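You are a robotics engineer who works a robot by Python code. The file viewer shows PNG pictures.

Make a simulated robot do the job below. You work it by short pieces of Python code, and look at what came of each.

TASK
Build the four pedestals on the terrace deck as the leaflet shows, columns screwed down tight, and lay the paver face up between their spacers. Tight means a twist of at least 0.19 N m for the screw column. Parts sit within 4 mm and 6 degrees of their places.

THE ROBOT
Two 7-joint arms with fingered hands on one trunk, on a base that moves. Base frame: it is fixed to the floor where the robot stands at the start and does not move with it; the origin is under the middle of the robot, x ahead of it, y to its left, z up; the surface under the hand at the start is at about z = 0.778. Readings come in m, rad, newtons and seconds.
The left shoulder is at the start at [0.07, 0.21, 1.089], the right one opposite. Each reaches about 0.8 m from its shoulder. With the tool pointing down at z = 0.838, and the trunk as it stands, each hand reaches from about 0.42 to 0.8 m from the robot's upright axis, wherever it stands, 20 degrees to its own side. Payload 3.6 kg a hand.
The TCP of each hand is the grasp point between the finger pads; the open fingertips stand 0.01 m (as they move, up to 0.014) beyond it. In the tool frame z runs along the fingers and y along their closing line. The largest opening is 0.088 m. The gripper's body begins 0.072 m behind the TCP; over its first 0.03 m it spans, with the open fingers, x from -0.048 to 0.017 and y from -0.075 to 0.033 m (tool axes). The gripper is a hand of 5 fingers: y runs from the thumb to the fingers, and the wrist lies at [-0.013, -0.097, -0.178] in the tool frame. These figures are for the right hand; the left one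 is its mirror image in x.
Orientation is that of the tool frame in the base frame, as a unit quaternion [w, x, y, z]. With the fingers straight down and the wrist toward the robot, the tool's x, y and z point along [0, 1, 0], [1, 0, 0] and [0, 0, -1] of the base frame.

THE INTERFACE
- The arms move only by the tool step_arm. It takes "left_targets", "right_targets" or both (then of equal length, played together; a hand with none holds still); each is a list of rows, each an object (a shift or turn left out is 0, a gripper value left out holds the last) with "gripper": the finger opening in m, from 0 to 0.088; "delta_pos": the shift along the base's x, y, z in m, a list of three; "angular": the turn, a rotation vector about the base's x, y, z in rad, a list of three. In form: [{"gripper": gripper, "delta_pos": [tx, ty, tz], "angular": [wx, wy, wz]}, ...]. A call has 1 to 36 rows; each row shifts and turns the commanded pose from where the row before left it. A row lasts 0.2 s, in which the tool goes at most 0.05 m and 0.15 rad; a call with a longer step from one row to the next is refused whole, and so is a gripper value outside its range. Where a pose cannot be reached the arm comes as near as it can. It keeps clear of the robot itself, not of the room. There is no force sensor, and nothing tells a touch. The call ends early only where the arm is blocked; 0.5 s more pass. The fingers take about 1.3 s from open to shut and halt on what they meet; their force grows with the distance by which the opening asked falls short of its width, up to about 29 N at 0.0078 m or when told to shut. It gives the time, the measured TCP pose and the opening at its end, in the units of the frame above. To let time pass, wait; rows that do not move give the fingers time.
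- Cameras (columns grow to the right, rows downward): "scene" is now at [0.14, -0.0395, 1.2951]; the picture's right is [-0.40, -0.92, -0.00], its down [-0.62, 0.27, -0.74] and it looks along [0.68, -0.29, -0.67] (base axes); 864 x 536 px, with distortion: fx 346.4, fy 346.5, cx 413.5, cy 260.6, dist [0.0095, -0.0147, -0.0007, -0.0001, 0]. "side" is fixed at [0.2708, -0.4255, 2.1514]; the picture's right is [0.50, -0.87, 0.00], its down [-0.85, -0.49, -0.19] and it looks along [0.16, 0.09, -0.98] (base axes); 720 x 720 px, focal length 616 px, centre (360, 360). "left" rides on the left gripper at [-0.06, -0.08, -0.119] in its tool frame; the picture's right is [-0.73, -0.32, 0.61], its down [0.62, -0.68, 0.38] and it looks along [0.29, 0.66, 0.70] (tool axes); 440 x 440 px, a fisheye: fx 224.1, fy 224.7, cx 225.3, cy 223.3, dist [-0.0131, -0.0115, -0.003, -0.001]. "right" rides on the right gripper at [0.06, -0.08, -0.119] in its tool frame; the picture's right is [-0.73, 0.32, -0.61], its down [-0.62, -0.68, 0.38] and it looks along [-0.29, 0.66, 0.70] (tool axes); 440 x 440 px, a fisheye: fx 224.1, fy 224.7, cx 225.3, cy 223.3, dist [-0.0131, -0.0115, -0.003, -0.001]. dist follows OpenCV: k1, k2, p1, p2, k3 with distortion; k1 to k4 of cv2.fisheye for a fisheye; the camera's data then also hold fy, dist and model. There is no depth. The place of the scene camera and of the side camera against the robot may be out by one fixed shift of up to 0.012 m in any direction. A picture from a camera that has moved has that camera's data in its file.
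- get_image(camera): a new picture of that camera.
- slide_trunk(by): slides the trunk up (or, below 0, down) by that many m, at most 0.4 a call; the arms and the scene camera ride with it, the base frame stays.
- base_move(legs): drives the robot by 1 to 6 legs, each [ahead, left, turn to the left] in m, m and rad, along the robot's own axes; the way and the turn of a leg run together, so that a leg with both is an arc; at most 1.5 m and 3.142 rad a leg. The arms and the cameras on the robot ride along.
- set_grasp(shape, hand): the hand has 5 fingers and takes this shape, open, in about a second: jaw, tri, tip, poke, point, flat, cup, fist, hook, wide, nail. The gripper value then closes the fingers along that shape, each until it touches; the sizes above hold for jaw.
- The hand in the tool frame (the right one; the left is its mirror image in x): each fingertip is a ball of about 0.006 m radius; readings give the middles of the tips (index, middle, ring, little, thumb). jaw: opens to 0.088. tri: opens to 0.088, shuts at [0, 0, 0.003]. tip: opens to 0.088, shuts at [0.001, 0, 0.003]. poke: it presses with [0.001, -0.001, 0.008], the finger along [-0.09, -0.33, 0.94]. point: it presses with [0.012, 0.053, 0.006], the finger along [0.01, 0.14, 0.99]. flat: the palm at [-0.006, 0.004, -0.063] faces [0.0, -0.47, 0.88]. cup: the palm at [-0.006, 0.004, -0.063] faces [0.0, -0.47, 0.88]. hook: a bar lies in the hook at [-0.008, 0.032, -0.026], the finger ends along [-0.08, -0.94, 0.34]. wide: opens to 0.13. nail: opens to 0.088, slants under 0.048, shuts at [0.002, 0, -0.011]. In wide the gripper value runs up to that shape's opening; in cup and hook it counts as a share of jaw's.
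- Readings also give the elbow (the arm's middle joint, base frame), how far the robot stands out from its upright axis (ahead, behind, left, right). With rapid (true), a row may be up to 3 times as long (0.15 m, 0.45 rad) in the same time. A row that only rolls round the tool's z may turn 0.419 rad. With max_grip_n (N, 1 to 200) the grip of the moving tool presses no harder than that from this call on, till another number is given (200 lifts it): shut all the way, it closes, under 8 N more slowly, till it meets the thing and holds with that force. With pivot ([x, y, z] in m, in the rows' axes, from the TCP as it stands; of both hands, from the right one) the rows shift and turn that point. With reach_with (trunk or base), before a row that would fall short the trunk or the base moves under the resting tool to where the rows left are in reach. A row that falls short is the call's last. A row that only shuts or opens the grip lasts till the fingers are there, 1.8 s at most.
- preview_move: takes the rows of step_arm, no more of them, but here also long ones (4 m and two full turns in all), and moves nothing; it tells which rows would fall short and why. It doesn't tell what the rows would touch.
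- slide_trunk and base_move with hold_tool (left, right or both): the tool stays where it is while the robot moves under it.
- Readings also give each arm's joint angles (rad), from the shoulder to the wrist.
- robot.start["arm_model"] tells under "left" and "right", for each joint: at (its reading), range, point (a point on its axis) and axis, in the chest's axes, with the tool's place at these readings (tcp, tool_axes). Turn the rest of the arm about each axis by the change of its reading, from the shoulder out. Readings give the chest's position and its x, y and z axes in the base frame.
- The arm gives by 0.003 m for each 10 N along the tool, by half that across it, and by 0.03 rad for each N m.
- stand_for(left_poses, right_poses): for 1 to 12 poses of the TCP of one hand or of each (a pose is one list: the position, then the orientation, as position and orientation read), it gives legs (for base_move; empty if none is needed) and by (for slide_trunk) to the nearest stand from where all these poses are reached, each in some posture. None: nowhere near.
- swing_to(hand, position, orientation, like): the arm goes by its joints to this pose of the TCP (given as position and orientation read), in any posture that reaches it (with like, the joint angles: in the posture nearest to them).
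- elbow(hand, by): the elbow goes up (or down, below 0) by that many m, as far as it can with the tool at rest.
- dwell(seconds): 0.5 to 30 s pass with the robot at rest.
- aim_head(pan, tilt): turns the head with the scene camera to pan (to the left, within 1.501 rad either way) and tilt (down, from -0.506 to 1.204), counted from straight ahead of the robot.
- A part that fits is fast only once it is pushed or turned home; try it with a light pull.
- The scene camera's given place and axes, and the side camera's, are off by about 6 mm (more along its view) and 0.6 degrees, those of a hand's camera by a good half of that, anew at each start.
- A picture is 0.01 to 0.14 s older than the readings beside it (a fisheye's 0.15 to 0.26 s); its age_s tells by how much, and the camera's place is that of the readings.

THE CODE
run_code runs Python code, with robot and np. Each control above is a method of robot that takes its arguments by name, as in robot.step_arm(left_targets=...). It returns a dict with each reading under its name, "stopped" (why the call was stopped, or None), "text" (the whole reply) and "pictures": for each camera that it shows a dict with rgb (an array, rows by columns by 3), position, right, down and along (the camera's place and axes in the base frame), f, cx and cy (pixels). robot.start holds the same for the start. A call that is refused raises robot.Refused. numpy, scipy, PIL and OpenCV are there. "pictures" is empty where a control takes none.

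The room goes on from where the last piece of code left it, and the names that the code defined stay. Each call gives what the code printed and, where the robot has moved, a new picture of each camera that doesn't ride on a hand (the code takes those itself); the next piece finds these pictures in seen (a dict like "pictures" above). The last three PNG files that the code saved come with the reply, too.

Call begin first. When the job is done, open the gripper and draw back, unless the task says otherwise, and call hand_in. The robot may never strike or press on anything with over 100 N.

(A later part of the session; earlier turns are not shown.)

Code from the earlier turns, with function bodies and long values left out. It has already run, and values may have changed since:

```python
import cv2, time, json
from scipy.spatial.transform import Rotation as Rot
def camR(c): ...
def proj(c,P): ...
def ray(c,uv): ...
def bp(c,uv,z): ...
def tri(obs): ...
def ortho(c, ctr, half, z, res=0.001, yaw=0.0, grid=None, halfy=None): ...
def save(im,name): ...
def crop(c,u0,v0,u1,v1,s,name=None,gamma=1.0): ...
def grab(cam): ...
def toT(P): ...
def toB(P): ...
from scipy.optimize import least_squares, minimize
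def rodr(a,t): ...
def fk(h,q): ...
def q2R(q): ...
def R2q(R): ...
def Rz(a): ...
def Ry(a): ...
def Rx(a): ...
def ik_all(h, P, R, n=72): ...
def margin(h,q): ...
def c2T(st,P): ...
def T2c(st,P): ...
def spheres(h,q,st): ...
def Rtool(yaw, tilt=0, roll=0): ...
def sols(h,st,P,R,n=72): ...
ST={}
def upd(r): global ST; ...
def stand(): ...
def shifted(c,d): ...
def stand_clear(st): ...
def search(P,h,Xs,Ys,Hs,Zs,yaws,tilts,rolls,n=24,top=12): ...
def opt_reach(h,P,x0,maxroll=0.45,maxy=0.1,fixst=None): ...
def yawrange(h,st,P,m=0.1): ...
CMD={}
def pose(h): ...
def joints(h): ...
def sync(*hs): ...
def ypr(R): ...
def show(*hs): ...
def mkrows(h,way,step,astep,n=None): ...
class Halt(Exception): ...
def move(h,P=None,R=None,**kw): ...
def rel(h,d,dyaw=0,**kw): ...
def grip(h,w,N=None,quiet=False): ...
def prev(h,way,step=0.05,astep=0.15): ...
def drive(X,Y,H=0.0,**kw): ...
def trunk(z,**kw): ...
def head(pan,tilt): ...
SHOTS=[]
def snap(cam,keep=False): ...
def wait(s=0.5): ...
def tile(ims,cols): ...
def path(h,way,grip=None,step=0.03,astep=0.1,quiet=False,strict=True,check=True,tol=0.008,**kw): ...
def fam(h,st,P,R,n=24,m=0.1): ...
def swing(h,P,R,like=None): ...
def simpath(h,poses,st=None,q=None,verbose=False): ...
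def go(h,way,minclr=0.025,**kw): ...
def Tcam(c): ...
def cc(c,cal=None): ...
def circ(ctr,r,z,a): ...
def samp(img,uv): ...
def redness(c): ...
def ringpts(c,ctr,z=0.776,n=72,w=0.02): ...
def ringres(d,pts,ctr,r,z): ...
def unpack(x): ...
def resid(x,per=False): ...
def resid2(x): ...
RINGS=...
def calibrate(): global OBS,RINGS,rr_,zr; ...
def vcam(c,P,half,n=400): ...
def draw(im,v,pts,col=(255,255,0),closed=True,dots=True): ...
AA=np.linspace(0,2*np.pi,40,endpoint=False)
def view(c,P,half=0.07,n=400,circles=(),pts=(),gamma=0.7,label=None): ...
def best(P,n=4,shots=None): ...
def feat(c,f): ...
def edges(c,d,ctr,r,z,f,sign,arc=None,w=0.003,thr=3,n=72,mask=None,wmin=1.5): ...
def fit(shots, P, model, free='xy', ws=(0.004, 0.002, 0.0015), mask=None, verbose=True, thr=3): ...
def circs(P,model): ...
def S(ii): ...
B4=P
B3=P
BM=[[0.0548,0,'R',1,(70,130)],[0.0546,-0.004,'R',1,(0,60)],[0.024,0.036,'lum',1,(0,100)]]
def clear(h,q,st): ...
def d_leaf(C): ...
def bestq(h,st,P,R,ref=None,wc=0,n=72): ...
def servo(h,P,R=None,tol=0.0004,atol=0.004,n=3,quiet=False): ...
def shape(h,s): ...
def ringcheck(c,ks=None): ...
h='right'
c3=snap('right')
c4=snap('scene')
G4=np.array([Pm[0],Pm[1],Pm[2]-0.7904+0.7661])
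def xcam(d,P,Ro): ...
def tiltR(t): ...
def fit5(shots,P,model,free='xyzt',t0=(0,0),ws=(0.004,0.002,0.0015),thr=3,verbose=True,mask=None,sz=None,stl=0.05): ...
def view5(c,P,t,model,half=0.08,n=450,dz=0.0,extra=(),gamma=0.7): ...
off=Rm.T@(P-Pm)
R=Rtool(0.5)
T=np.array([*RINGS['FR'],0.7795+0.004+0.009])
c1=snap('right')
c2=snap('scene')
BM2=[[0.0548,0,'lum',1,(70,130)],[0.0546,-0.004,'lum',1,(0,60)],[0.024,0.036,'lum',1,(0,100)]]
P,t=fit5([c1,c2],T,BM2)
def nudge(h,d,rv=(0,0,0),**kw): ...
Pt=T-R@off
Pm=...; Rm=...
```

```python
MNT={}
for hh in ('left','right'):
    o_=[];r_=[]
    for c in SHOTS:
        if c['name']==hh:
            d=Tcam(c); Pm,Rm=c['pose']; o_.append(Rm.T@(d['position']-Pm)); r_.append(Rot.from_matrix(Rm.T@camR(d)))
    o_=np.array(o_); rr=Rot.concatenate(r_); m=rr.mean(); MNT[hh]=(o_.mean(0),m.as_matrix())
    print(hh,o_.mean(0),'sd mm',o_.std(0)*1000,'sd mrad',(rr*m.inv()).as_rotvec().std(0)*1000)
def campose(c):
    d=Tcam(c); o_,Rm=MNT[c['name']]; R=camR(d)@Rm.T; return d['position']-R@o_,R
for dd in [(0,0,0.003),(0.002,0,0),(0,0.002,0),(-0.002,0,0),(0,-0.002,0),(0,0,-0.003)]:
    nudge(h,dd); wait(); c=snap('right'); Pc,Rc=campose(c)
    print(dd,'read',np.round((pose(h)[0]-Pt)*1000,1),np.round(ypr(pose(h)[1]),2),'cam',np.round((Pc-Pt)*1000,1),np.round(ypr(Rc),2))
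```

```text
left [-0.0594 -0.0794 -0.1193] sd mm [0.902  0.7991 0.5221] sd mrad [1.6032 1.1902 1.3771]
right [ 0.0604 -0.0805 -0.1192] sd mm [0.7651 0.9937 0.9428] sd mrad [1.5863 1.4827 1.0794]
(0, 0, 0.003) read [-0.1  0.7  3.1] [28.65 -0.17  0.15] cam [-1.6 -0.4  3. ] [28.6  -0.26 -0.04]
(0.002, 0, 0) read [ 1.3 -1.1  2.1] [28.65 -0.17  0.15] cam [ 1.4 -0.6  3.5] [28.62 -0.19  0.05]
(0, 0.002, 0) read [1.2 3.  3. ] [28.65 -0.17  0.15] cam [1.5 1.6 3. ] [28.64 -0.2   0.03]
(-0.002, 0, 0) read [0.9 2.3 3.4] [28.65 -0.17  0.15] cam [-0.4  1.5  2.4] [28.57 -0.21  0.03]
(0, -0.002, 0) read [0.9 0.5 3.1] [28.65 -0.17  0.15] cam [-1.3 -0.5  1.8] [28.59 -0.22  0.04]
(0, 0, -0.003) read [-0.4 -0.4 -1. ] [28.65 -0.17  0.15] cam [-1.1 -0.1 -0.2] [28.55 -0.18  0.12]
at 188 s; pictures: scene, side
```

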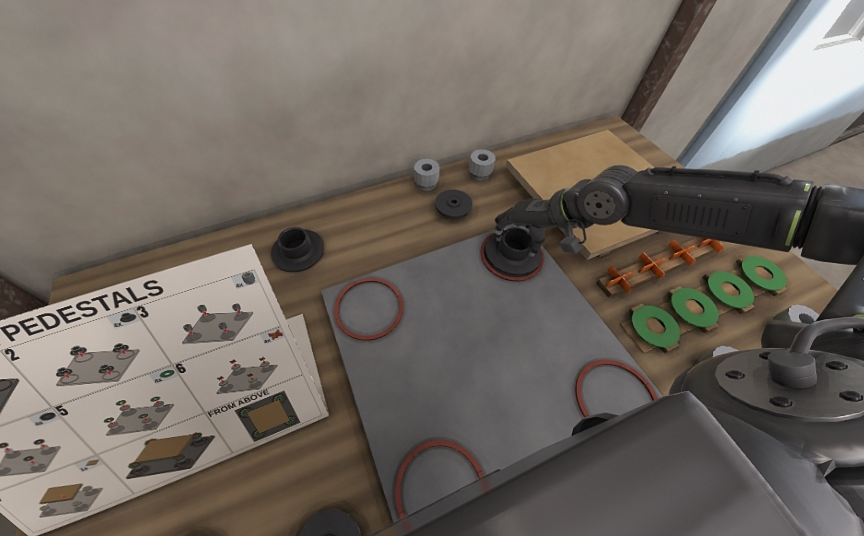

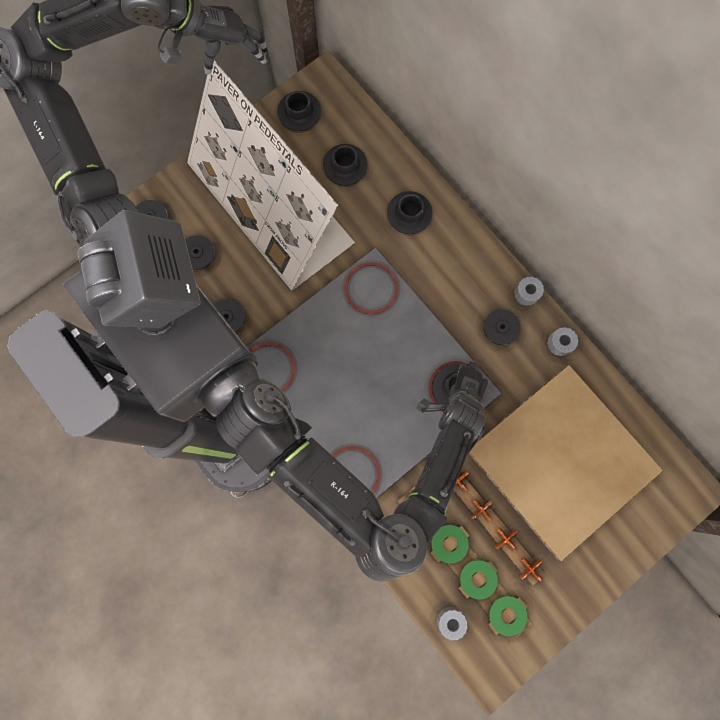

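```python
VAR={'left':1.0,'right':1.0}; LASTC={}
def meas(h,settle=True):
    # refresh the pose estimate (free air only); returns the hand picture
    if settle: wait()
    c=snap(h); Pc,Rc=campose(c); Pm=0.72*Pc+0.28*pose(h)[0]; P0=CMD[h][0]
    d=np.linalg.norm(P0-LASTC[h]) if h in LASTC else 1
    v=VAR[h]+min(0.15+d*12,1.2)**2
    if np.linalg.norm(Pm-P0)>0.002: v+=2
    K=v/(v+0.16); CMD[h]=(P0+K*(Pm-P0),Rc); VAR[h]=(1-K)*v; LASTC[h]=CMD[h][0]
    return c
def servo(h,P,R=None,n=2,tol=0.0004,quiet=False):
    P=np.array(P,float); R=CMD[h][1] if R is None else R
    for i in range(n):
        meas(h); e=P-CMD[h][0]; ea=Rot.from_matrix(R@CMD[h][1].T).magnitude()
        if np.linalg.norm(e)<tol and ea<0.004: break
        path(h,[(P,R)],quiet=True,check=False)
    if not quiet: print('  servo',h[0],np.round(CMD[h][0],4),'last corr mm',np.round(e*1000,1),round(ea*1000,1),'mrad')
RINGM=[[0.0629,0,'red',-1,(0,110)]]
P,t=fit5([c3,c4],G4,BM); Pc,Rc=campose(c3); print('two cams',Rc.T@(P-Pc))
P,t=fit5([c3],G4,BM,sz=0.0007); print('hand cam',Rc.T@(P-Pc)); off=Rc.T@(P-Pc)
CMD[h]=(Pt,R)
for i in range(3):
    c=meas(h); Pc,Rc=campose(c); held=Pc+Rc@off
    Pr,_=fit([c],(*RINGS['FR'],0.7822),RINGM,'xy',ws=(0.002,0.0015)); e=Pr-held; print('ring - held',np.round(e*1000,1))
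    if np.hypot(*e[:2])<0.0003: break
    rel(h,(e[0],e[1],0),quiet=True,check=False)
dz=0.7795+0.004-held[2]; print(dz)
rel(h,(0,0,dz-0.0015),step=0.003); wait(); c1=snap('right'); c2=snap('scene'); print(campose(c1)[0],CMD[h][0])
T0=np.array([*RINGS['FR'],0.7835])
save(tile([view5(c,T0,(0,0),BM,n=600) for c in (c1,c2)],2),'v.png')
```

```text
P [ 0.9284 -0.101   0.8373] tilt deg [-1.5 -1.1] n 144 inl 126 med 0.32
two cams [-0.001  -0.0011  0.024 ]
  P [ 0.9283 -0.101   0.8377] tilt deg [-1.6 -1.8] n 71 inl 54 med 0.22
hand cam [-0.0011 -0.0012  0.0236]
  P [ 0.6976 -0.2859  0.7822] n 44 inl 43 med px 0.14 
ring - held [ -0.4   1.  -11.6]
  P [ 0.6968 -0.2857  0.7822] n 44 inl 43 med px 0.1 
ring - held [ -0.6  -0.2 -11.8]
  P [ 0.6968 -0.2856  0.7822] n 44 inl 43 med px 0.09 
ring - held [ -0.6  -0.2 -11.8]
-0.010457383216154525
R [ 0.6985 -0.2847  0.8073] ypr [28.7 -0.2 -0. ] w 0.0513 err mm [ 1.4 -0.2  1.9] mrad [-2  1  1] q [ 0.71  1.49 -1.24  1.86  1.46 -0.44 -0.18] clr [0.379 0.273 0.058]
[ 0.698  -0.2853  0.8082] [ 0.6972 -0.2845  0.8054]
at 193 s; pictures: scene, side, v.png
```

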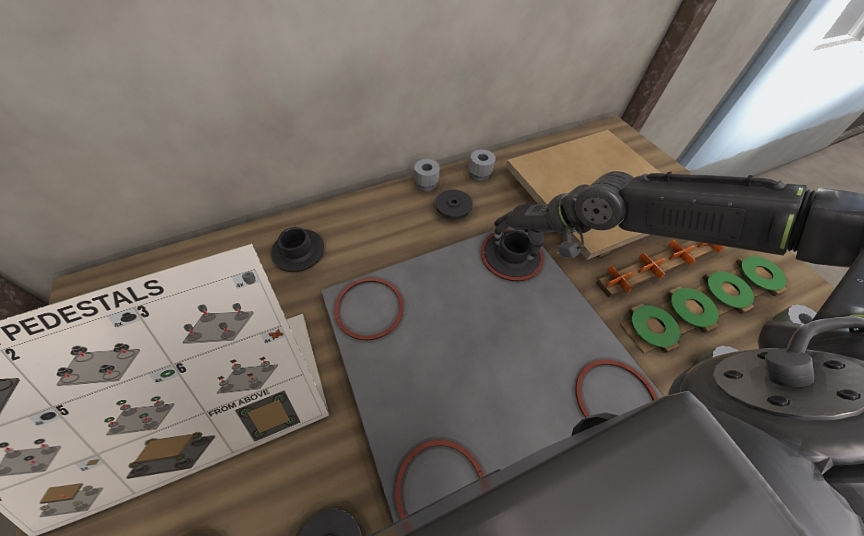

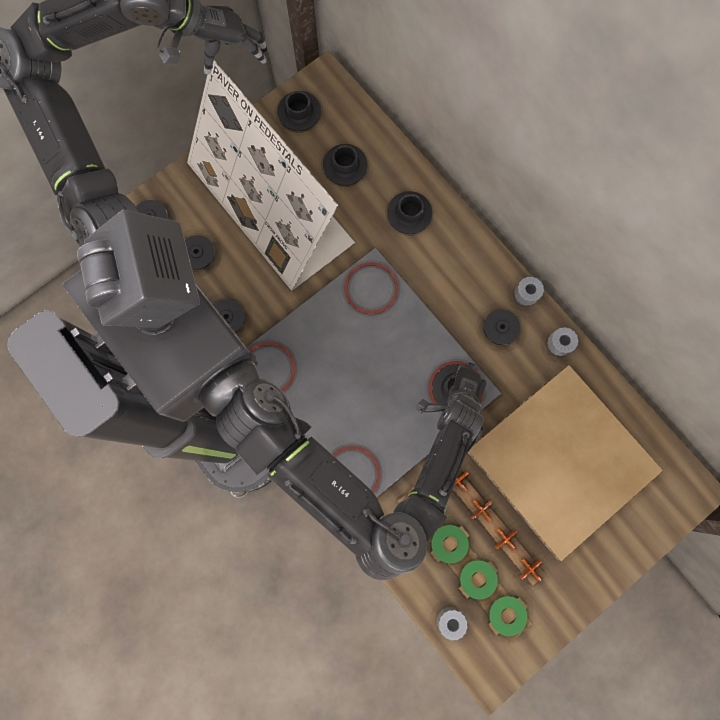

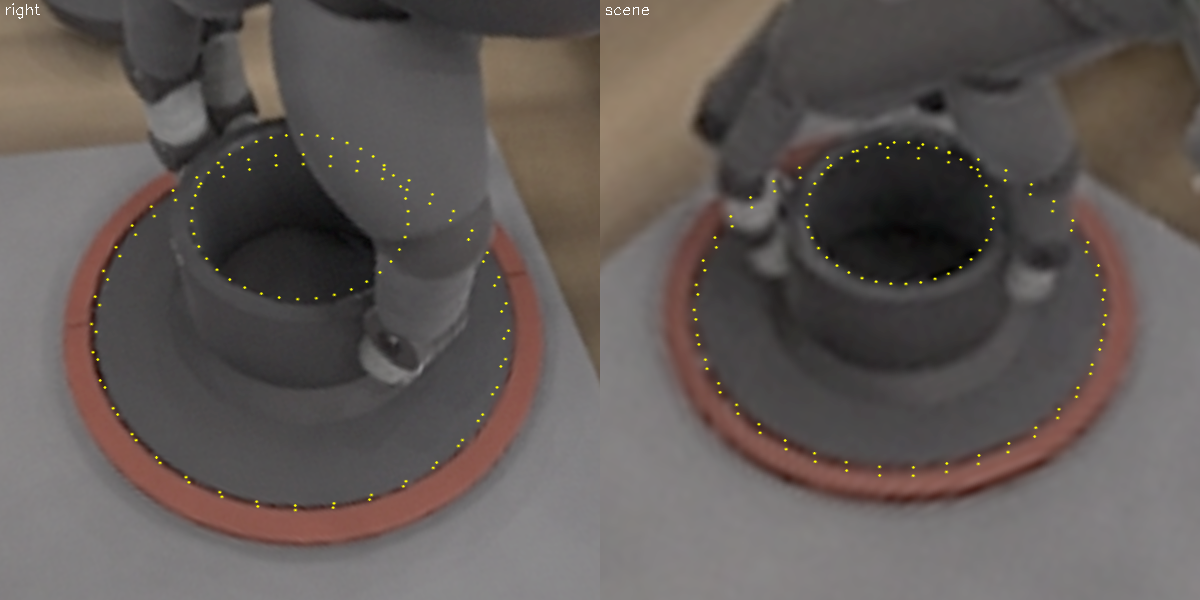

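```python
rel(h,(0,0,0.001),quiet=True,check=False); grip(h,0.08,12); rel(h,(0,0,0.06),step=0.015); c1=meas(h); c2=snap('scene')
BMR=[[0.055,0,'red',1,(0,125)],[0.024,0.036,'lum',1,(0,100)]]
P,t=fit5([c1,c2],T0,BMR); print((P-T0)*1000)
save(tile([view5(c,P,t,BM,n=600) for c in (c1,c2)],2),'v.png')
```

```text
R [ 0.6978 -0.285   0.806 ] ypr [28.7 -0.2  0.2] w 0.0807 err mm [ 0.6 -0.5 -0.4] mrad [1 2 1] q [ 0.71  1.48 -1.24  1.86  1.46 -0.44 -0.17] clr [0.378 0.273 0.056]
R [ 0.6971 -0.2854  0.8669] ypr [28.7 -0.2 -0. ] w 0.0806 err mm [-0.1 -0.9  0.5] mrad [-2  1  1] q [ 0.78  1.58 -1.16  1.96  1.53 -0.57 -0.17] clr [0.382 0.272 0.117]
  P [ 0.6982 -0.2855  0.7837] tilt deg [ 0.2 -1.2] n 166 inl 148 med 0.16
[-0.3264  0.2808  0.2235]
at 196 s; pictures: scene, side, v.png
```

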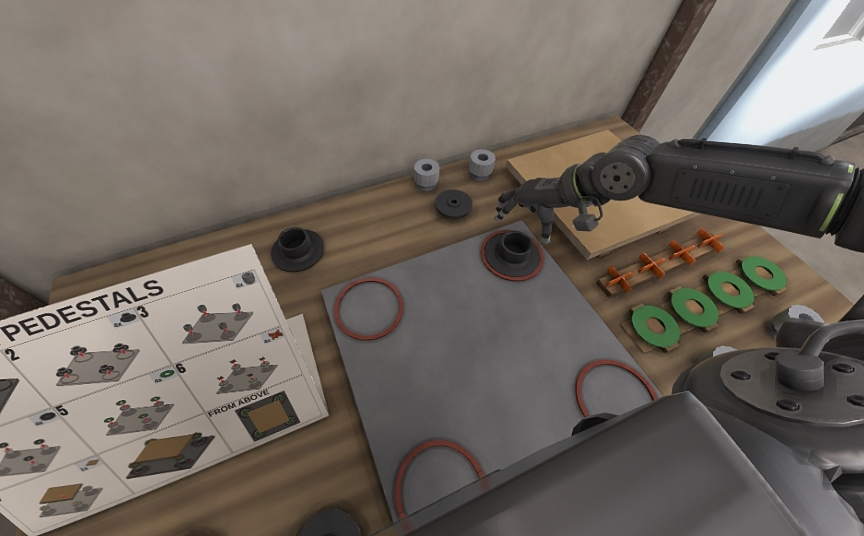

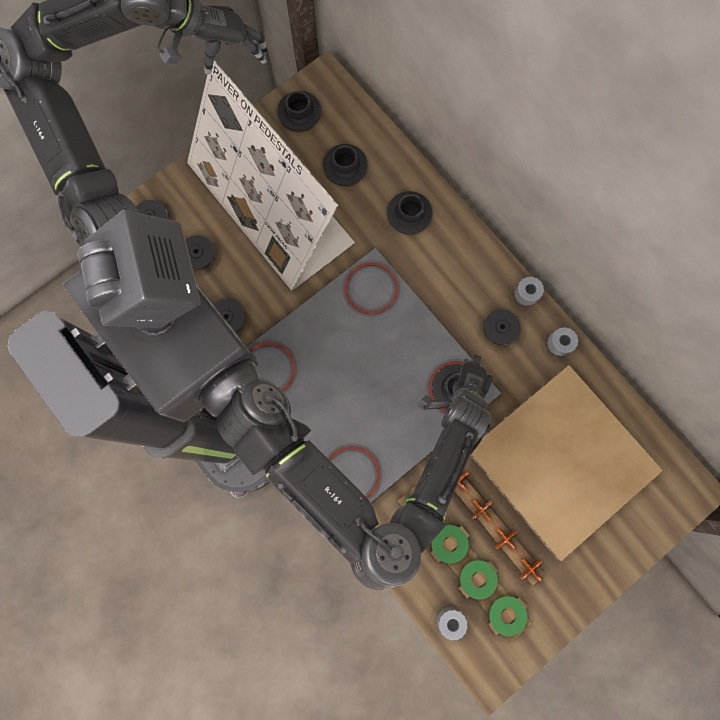

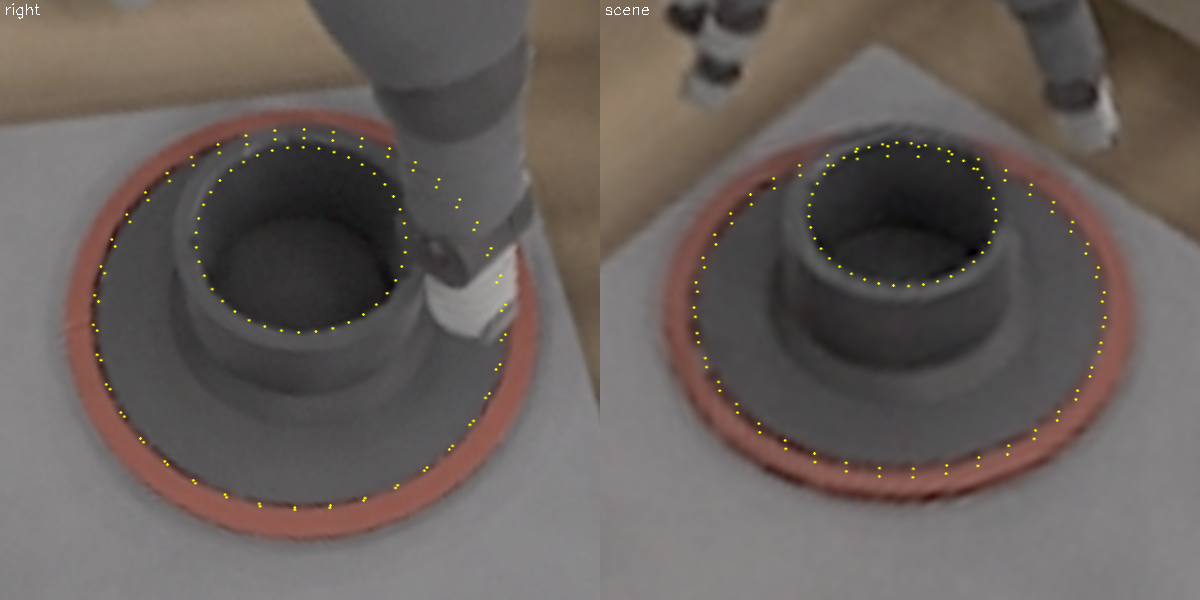

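```python
def pick_base(h,B,R,zapp=0.85):
    go(h,[((B[0],B[1],zapp),R)]); servo(h,(B[0],B[1],zapp),R)
    go(h,[((B[0],B[1],0.7905),R)],step=0.015); servo(h,(B[0],B[1],0.7905),R,n=1)
    grip(h,0.0,12); wait(); c0=snap(h)
    rel(h,(0,0,0.016),step=0.008,quiet=True); rel(h,(0,0,0.03),step=0.015); c=meas(h); Pc,Rc=campose(c)
    G=Pc+Rc@np.array([0,-0.001,0.024]); P,t=fit5([c],G,BM,sz=0.0007); off=Rc.T@(P-Pc); print('in hand',off)
    save(tile([view5(c0,B,(0,0),BM,n=500),view5(c,P,t,BM,n=500)],2),'v.png'); return off
h='right'; R=Rtool(0.85)
go(h,[((0.72,-0.24,0.9),Rtool(0.6)),((0.85,0.0,0.9),R)])
off=pick_base(h,B3,R)
```

```text
R [0.85   0.0008 0.9001] ypr [48.7  0.2 -0.1] w 0.0806 err mm [0.  0.8 0.1] mrad [-4  1  0] q [ 1.15  0.63 -1.21  1.54  1.25 -1.02 -0.03] clr [0.132 0.126 0.15 ]
R [0.8943 0.1124 0.8487] ypr [48.8  0.1 -0.1] w 0.0806 err mm [ 0.3  0.8 -1.3] mrad [-2  0  2] q [ 1.15  0.22 -1.27  1.07  1.16 -0.9  -0.08] clr [0.054 0.084 0.099]
  servo r [0.894  0.1116 0.85  ] last corr mm [ 0.5 -0.3  0.5] 8.5 mrad
R [0.8954 0.1094 0.7905] ypr [48.9  0.3 -0. ] w 0.0806 err mm [ 1.4 -2.2  0. ] mrad [-4  3  4] q [ 1.07  0.16 -1.26  0.92  1.17 -0.8  -0.2 ] clr [0.05  0.083 0.041]
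  servo r [0.894  0.1116 0.7905] last corr mm [-0.6  1.1  0.3] 4.0 mrad
R [0.8954 0.112  0.7904] ypr [48.8 -0.1  0.1] w 0.055 err mm [ 1.4  0.3 -0.1] mrad [2 0 1] q [ 1.07  0.16 -1.26  0.92  1.17 -0.79 -0.19] clr [0.048 0.084 0.041]
R [0.8947 0.111  0.8377] ypr [48.8 -0.2  0.1] w 0.0533 err mm [ 0.7 -0.7  1.2] mrad [ 4 -1  1] q [ 1.14  0.22 -1.28  1.05  1.18 -0.87 -0.09] clr [0.056 0.081 0.087]
  P [0.8932 0.1119 0.8126] tilt deg [-0.7 -2. ] n 74 inl 62 med 0.26
in hand [ 0.0004 -0.0002  0.0245]
at 211 s; pictures: scene, side, v.png
```

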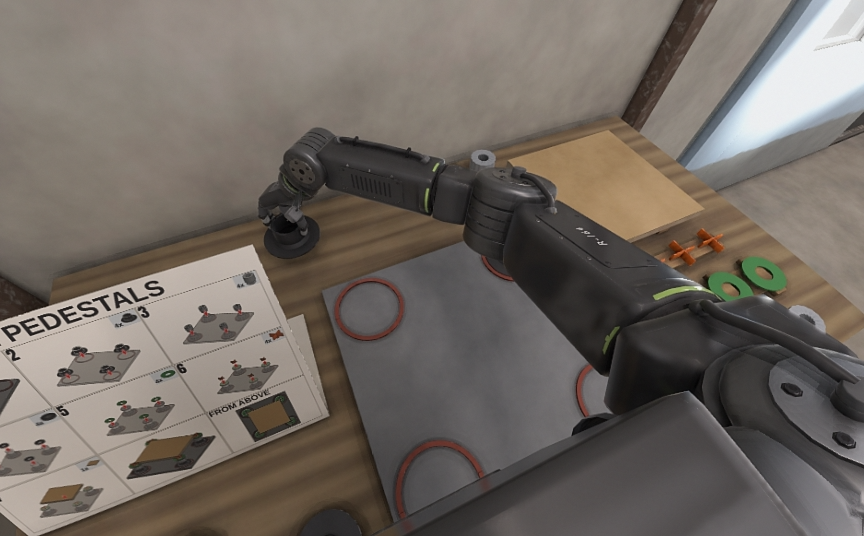

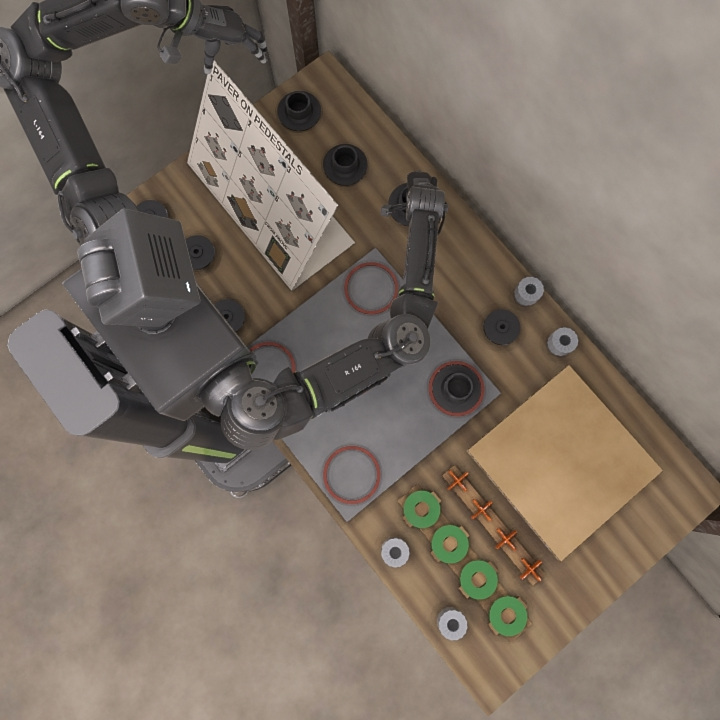

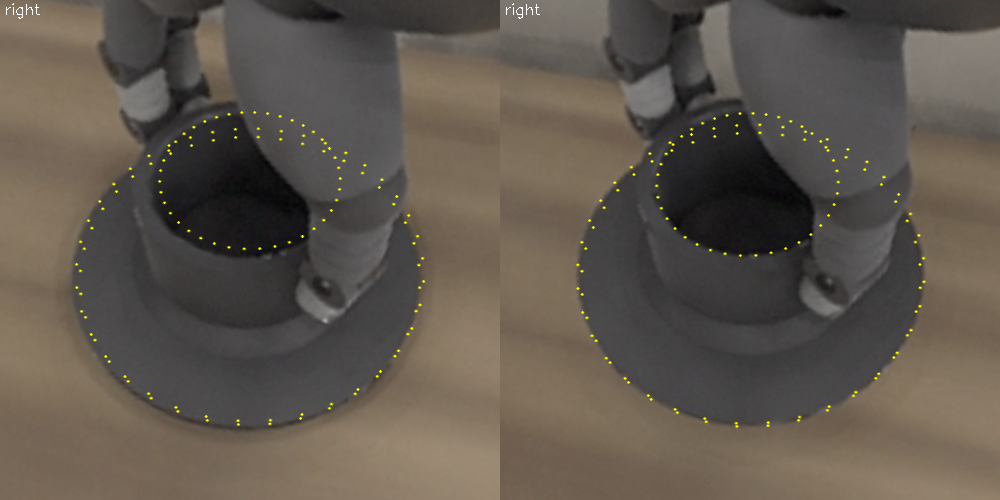

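```python
def place_base(h,k,off,R):
    T=np.array([*RINGS[k],0.7835+0.009])
    go(h,[(T-R@off+[0,0,0.025],R)]); go(h,[(T-R@off,R)],step=0.012,quiet=True)
    for i in range(3):
        c=meas(h); Pc,Rc=campose(c); held=Pc+Rc@off
        Pr,_=fit([c],(*RINGS[k],0.7822),RINGM,'xy',ws=(0.003,0.0015)); e=Pr-held; print('ring - held',np.round(e*1000,1))
        if np.hypot(*e[:2])<0.0005: break
        rel(h,(e[0],e[1],0),quiet=True,check=False)
    rel(h,(0,0,0.7835-held[2]-0.001),step=0.003); wait(); c1=snap(h); c2=snap('scene'); print('held z',(campose(c1)[0]+Rc@off)[2])
    T0=np.array([*RINGS[k],0.7835]); save(tile([view5(c,T0,(0,0),BM,n=600) for c in (c1,c2)],2),'v.png')
def release_base(h,k):
    grip(h,0.08,12,quiet=True); rel(h,(0,0,0.06),step=0.015); c1=meas(h); c2=snap('scene'); T0=np.array([*RINGS[k],0.7835])
    P,t=fit5([c1,c2],T0,BMR); print('off ring mm',(P-T0)*1000)
    save(tile([view5(c,P,t,BM,n=600) for c in (c1,c2)],2),'v2.png')
go(h,[((0.86,0.0,0.87),R),((0.72,0.0,0.87),R)]); place_base(h,'FL',off,R)
```

```text
R [ 0.7201 -0.0004  0.8712] ypr [48.5  0.1 -0.2] w 0.0533 err mm [ 0.1 -0.4  1.2] mrad [-4 -1 -3] q [ 0.98  0.87 -1.26  2.08  0.96 -1.    0.35] clr [0.087 0.257 0.12 ]
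R [0.6982 0.0181 0.8423] ypr [48.7  0.1 -0.1] w 0.0533 err mm [-0.5 -0.8  0.3] mrad [-2  0  0] q [ 0.91  0.84 -1.29  2.11  0.83 -1.    0.43] clr [0.065 0.278 0.092]
  P [0.6974 0.0186 0.7822] n 44 inl 44 med px 0.14 
ring - held [  0.   -0.9 -10.4]
  P [0.6968 0.0191 0.7822] n 44 inl 41 med px 0.15 
ring - held [ -0.4  -0.3 -11.6]
  P [0.6967 0.0191 0.7822] n 44 inl 42 med px 0.09 
ring - held [ -0.4  -0.3 -11.5]
R [0.6971 0.0184 0.8075] ypr [48.7  0.1 -0.1] w 0.0526 err mm [-0.3 -0.2  0.7] mrad [ 0  1 -1] q [ 0.84  0.82 -1.32  2.05  0.76 -0.92  0.42] clr [0.065 0.28  0.058]
held z 0.7841135589939487
at 220 s; pictures: scene, side, v.png
```

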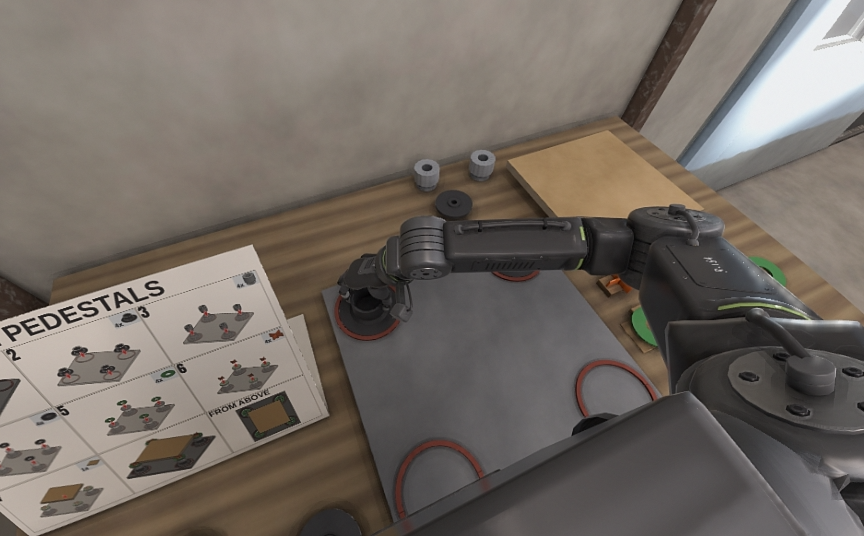

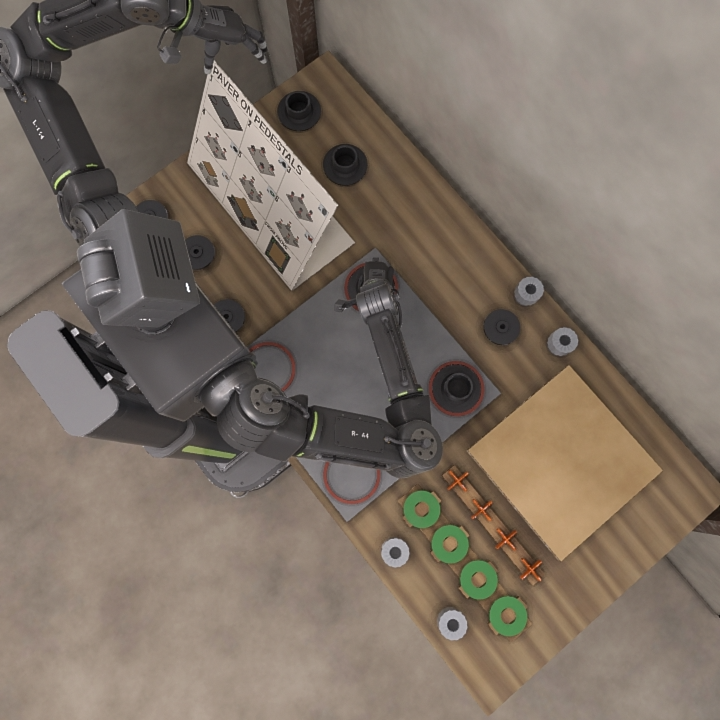

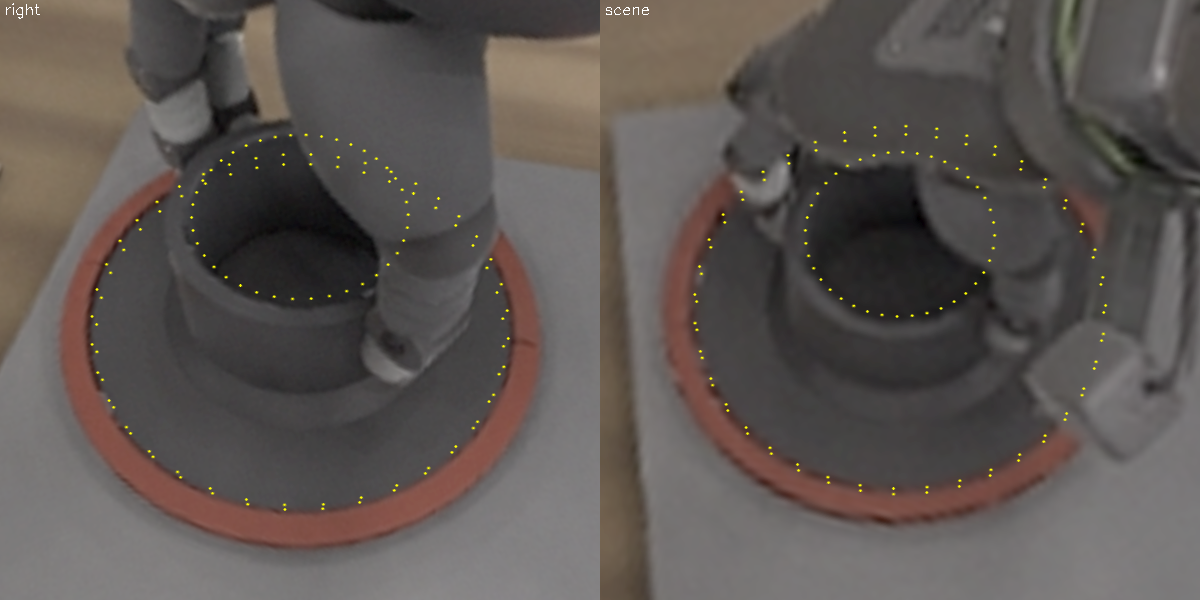

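```python
release_base(h,'FL')
go(h,[((0.7,-0.05,0.95),R),((0.62,-0.3,1.05),Rtool(0.6))])
def opt_stand(P,st0):
    out=[]
    for Y in (0.05,0.12,0.18,0.22):
      for X in (0.16,0.2,0.24):
        for H in (-0.5,-0.7,-0.9):
          if stand_clear((X,Y,H,0))<0.035: continue
          for zc in (1.14,1.22,1.3):
            for yaw in (70,90,110):
                st=(X,Y,H,zc); Q=sols('left',st,np.array(P),Rtool(np.radians(yaw)),36)
                if len(Q): Q=Q[margin('left',Q)>0.15]
                if len(Q):
                    c=np.array([clear('left',q,st)[:2].min() for q in Q]); i=np.argmax(c); out.append((round(float(c[i]),3),st,yaw,round(stand_clear(st),3),np.round(Q[i],2).tolist()))
    out.sort(reverse=True); print(*out[:12],sep='\n')
opt_stand((*B1[:2],0.792),None); print(); opt_stand((*B2[:2],0.792),None)
```

```text
R [0.6969 0.0198 0.8673] ypr [48.7  0.  -0.2] w 0.08 err mm [-0.5  1.2  0.5] mrad [ 0 -1 -1] q [ 0.96  0.85 -1.28  2.16  0.87 -1.04  0.45] clr [0.066 0.281 0.116]
  P [0.6954 0.0183 0.7874] tilt deg [-1.  -2.2] n 156 inl 106 med 0.36
off ring mm [-2.9065 -0.7099  3.922 ]
R [ 0.6212 -0.298   1.0483] ypr [34.1 -0.6 -0.1] w 0.08 err mm [ 1.2  2.  -1.7] mrad [ 3 -9 -5] q [ 1.18  1.94 -1.04  2.16  2.01 -1.01 -0.4 ] clr [0.399 0.352 0.298]
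(0.029, (0.2, 0.22, -0.7, 1.14), 110, np.float64(0.039), [1.73, 0.43, 2.4, 1.26, 0.12, 0.79, -1.26])
(0.027, (0.2, 0.18, -0.7, 1.14), 110, np.float64(0.045), [1.69, 0.5, 2.35, 1.21, 0.19, 0.78, -1.37])
(0.027, (0.2, 0.12, -0.7, 1.14), 110, np.float64(0.045), [1.7, 0.67, 2.39, 1.11, 0.07, 0.77, -1.39])
(0.024, (0.2, 0.22, -0.7, 1.14), 90, np.float64(0.039), [-0.98, 2.15, -0.15, 1.45, 1.7, -0.96, 2.49])
(0.024, (0.2, 0.12, -0.7, 1.14), 90, np.float64(0.045), [1.78, 0.64, 2.37, 1.32, -0.02, 0.42, -1.62])
(0.023, (0.2, 0.22, -0.7, 1.22), 110, np.float64(0.039), [1.4, 0.41, 2.37, 1.03, 0.42, 0.83, -1.33])
(0.023, (0.2, 0.18, -0.7, 1.14), 90, np.float64(0.045), [1.76, 0.46, 2.35, 1.41, 0.12, 0.44, -1.61])
(0.022, (0.2, 0.22, -0.7, 1.3), 110, np.float64(0.039), [1.01, 0.89, -2.25, 0.57, 1.86, -1.13, 2.41])
(0.021, (0.2, 0.22, -0.7, 1.3), 90, np.float64(0.039), [1.11, 1.02, -2.3, 0.91, 1.5, -0.97, 2.45])
(0.021, (0.2, 0.18, -0.7, 1.22), 110, np.float64(0.045), [1.33, 1.2, -2.29, 0.98, 1.6, -1.23, 2.49])
(0.019, (0.2, 0.22, -0.7, 1.22), 90, np.float64(0.039), [1.46, 0.35, 2.39, 1.25, 0.4, 0.49, -1.61])
(0.019, (0.16, 0.22, -0.9, 1.14), 90, np.float64(0.06), [-1.0, 2.13, -0.54, 1.3, 2.12, -0.72, 2.23])

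(0.029, (0.2, 0.12, -0.7, 1.3), 110, np.float64(0.045), [1.13, 0.75, -2.4, 0.64, 1.94, -1.18, 2.55])
(0.025, (0.2, 0.05, -0.7, 1.3), 110, np.float64(0.045), [1.03, 0.88, -2.25, 0.62, 1.82, -1.14, 2.46])
(0.023, (0.2, 0.18, -0.7, 1.3), 90, np.float64(0.045), [1.22, 0.74, -2.38, 0.89, 1.61, -1.12, 2.6])
(0.023, (0.2, 0.05, -0.7, 1.22), 110, np.float64(0.045), [1.42, 0.38, 2.39, 1.05, 0.4, 0.83, -1.29])
(0.023, (0.2, 0.05, -0.7, 1.14), 90, np.float64(0.045), [-1.0, 2.16, -0.11, 1.47, 1.69, -0.99, 2.53])
(0.021, (0.2, 0.12, -0.7, 1.3), 90, np.float64(0.045), [1.15, 0.9, -2.22, 0.95, 1.45, -1.11, 2.57])
(0.021, (0.2, 0.05, -0.7, 1.3), 90, np.float64(0.045), [1.13, 1.0, -2.29, 0.94, 1.48, -1.0, 2.49])
(0.02, (0.2, 0.12, -0.7, 1.14), 110, np.float64(0.045), [1.71, 0.23, 2.39, 1.29, 0.23, 0.88, -1.2])
(0.02, (0.2, 0.05, -0.7, 1.14), 110, np.float64(0.045), [1.66, 0.33, 2.31, 1.28, 0.33, 0.82, -1.37])
(0.02, (0.16, 0.05, -0.9, 1.14), 90, np.float64(0.062), [-0.99, 2.15, -0.51, 1.33, 2.09, -0.74, 2.28])
(0.019, (0.2, 0.22, -0.7, 1.3), 90, np.float64(0.039), [1.2, 0.66, -2.33, 0.82, 1.62, -1.18, 2.6])
(0.019, (0.16, 0.12, -0.9, 1.14), 90, np.float64(0.062), [-0.97, 2.11, -0.25, 1.37, 1.86, -0.96, 2.47])
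at 227 s; pictures: scene, side, v2.png
```

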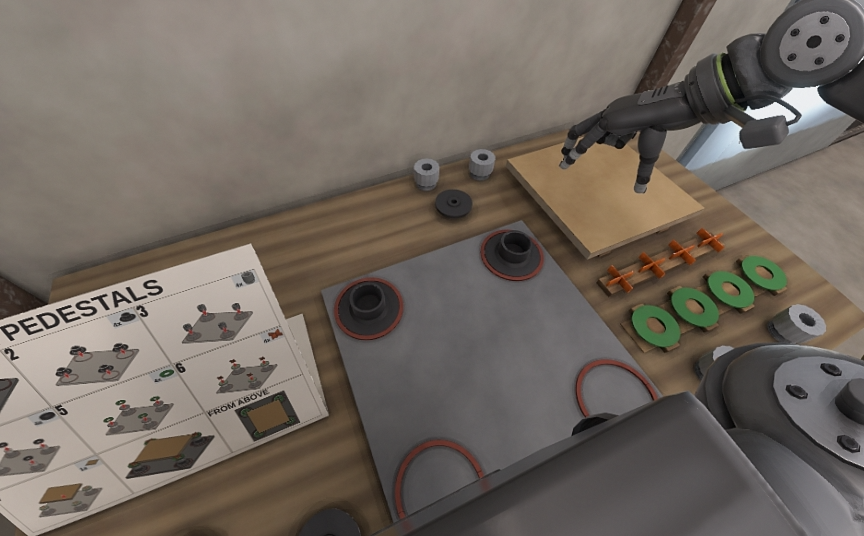

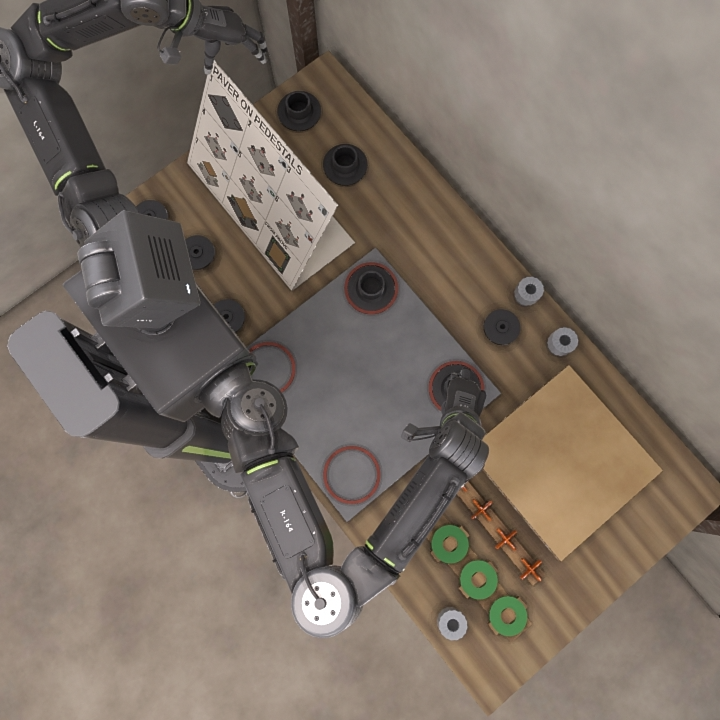

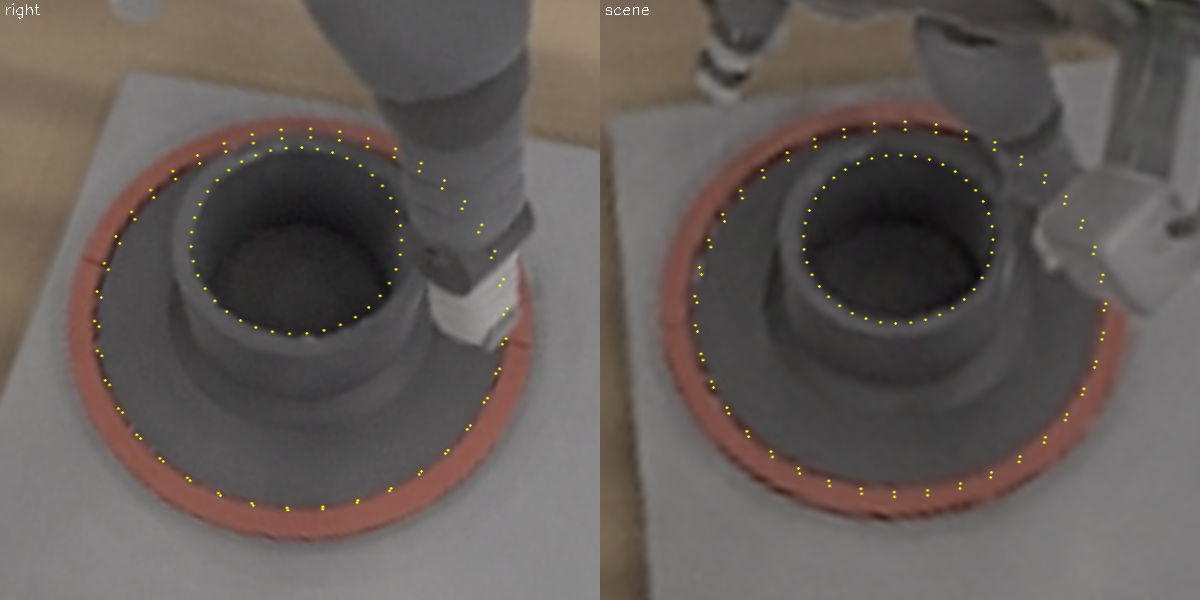

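```python
c2=snap('scene'); c3=snap('side'); RIM=[[0.0243,0,'lum',1,None]]
for k in ('FL','FR'):
    P,_=fit([c2],(*RINGS[k],0.8188),RIM,'xy',ws=(0.002,0.0015)); print(k,'scene',(P[:2]-RINGS[k])*1000)
P,_=fit([c3],(*RINGS['FL'],0.8188),RIM,'xy',ws=(0.002,0.0015)); print('side',(P[:2]-RINGS['FL'])*1000)
P,_=fit([c2,c3],(*RINGS['FL'],0.8188),RIM,'xyz',ws=(0.002,0.0015))
head(-0.1,0.9); wait(); c4=snap('scene')
save(tile([view5(c,np.array([*RINGS[k],0.7835]),(0,0),[[0.0243,0.0353]],n=500) for c,k in ((c2,'FL'),(c4,'FL'),(c3,'FL'),(c2,'FR'))],2),'v.png')
```

```text
P [0.6973 0.0178 0.8188] n 72 inl 49 med px 0.33 
FL scene [-0.9819 -1.2777]
  P [ 0.6982 -0.2867  0.8188] n 71 inl 59 med px 0.28 
FR scene [-0.353  -0.9163]
  P [0.6974 0.0185 0.8188] n 72 inl 63 med px 0.34 
side [-0.8916 -0.5245]
  P [0.6963 0.018  0.8214] n 144 inl 107 med px 0.33
at 229 s; pictures: scene, side, v.png
```

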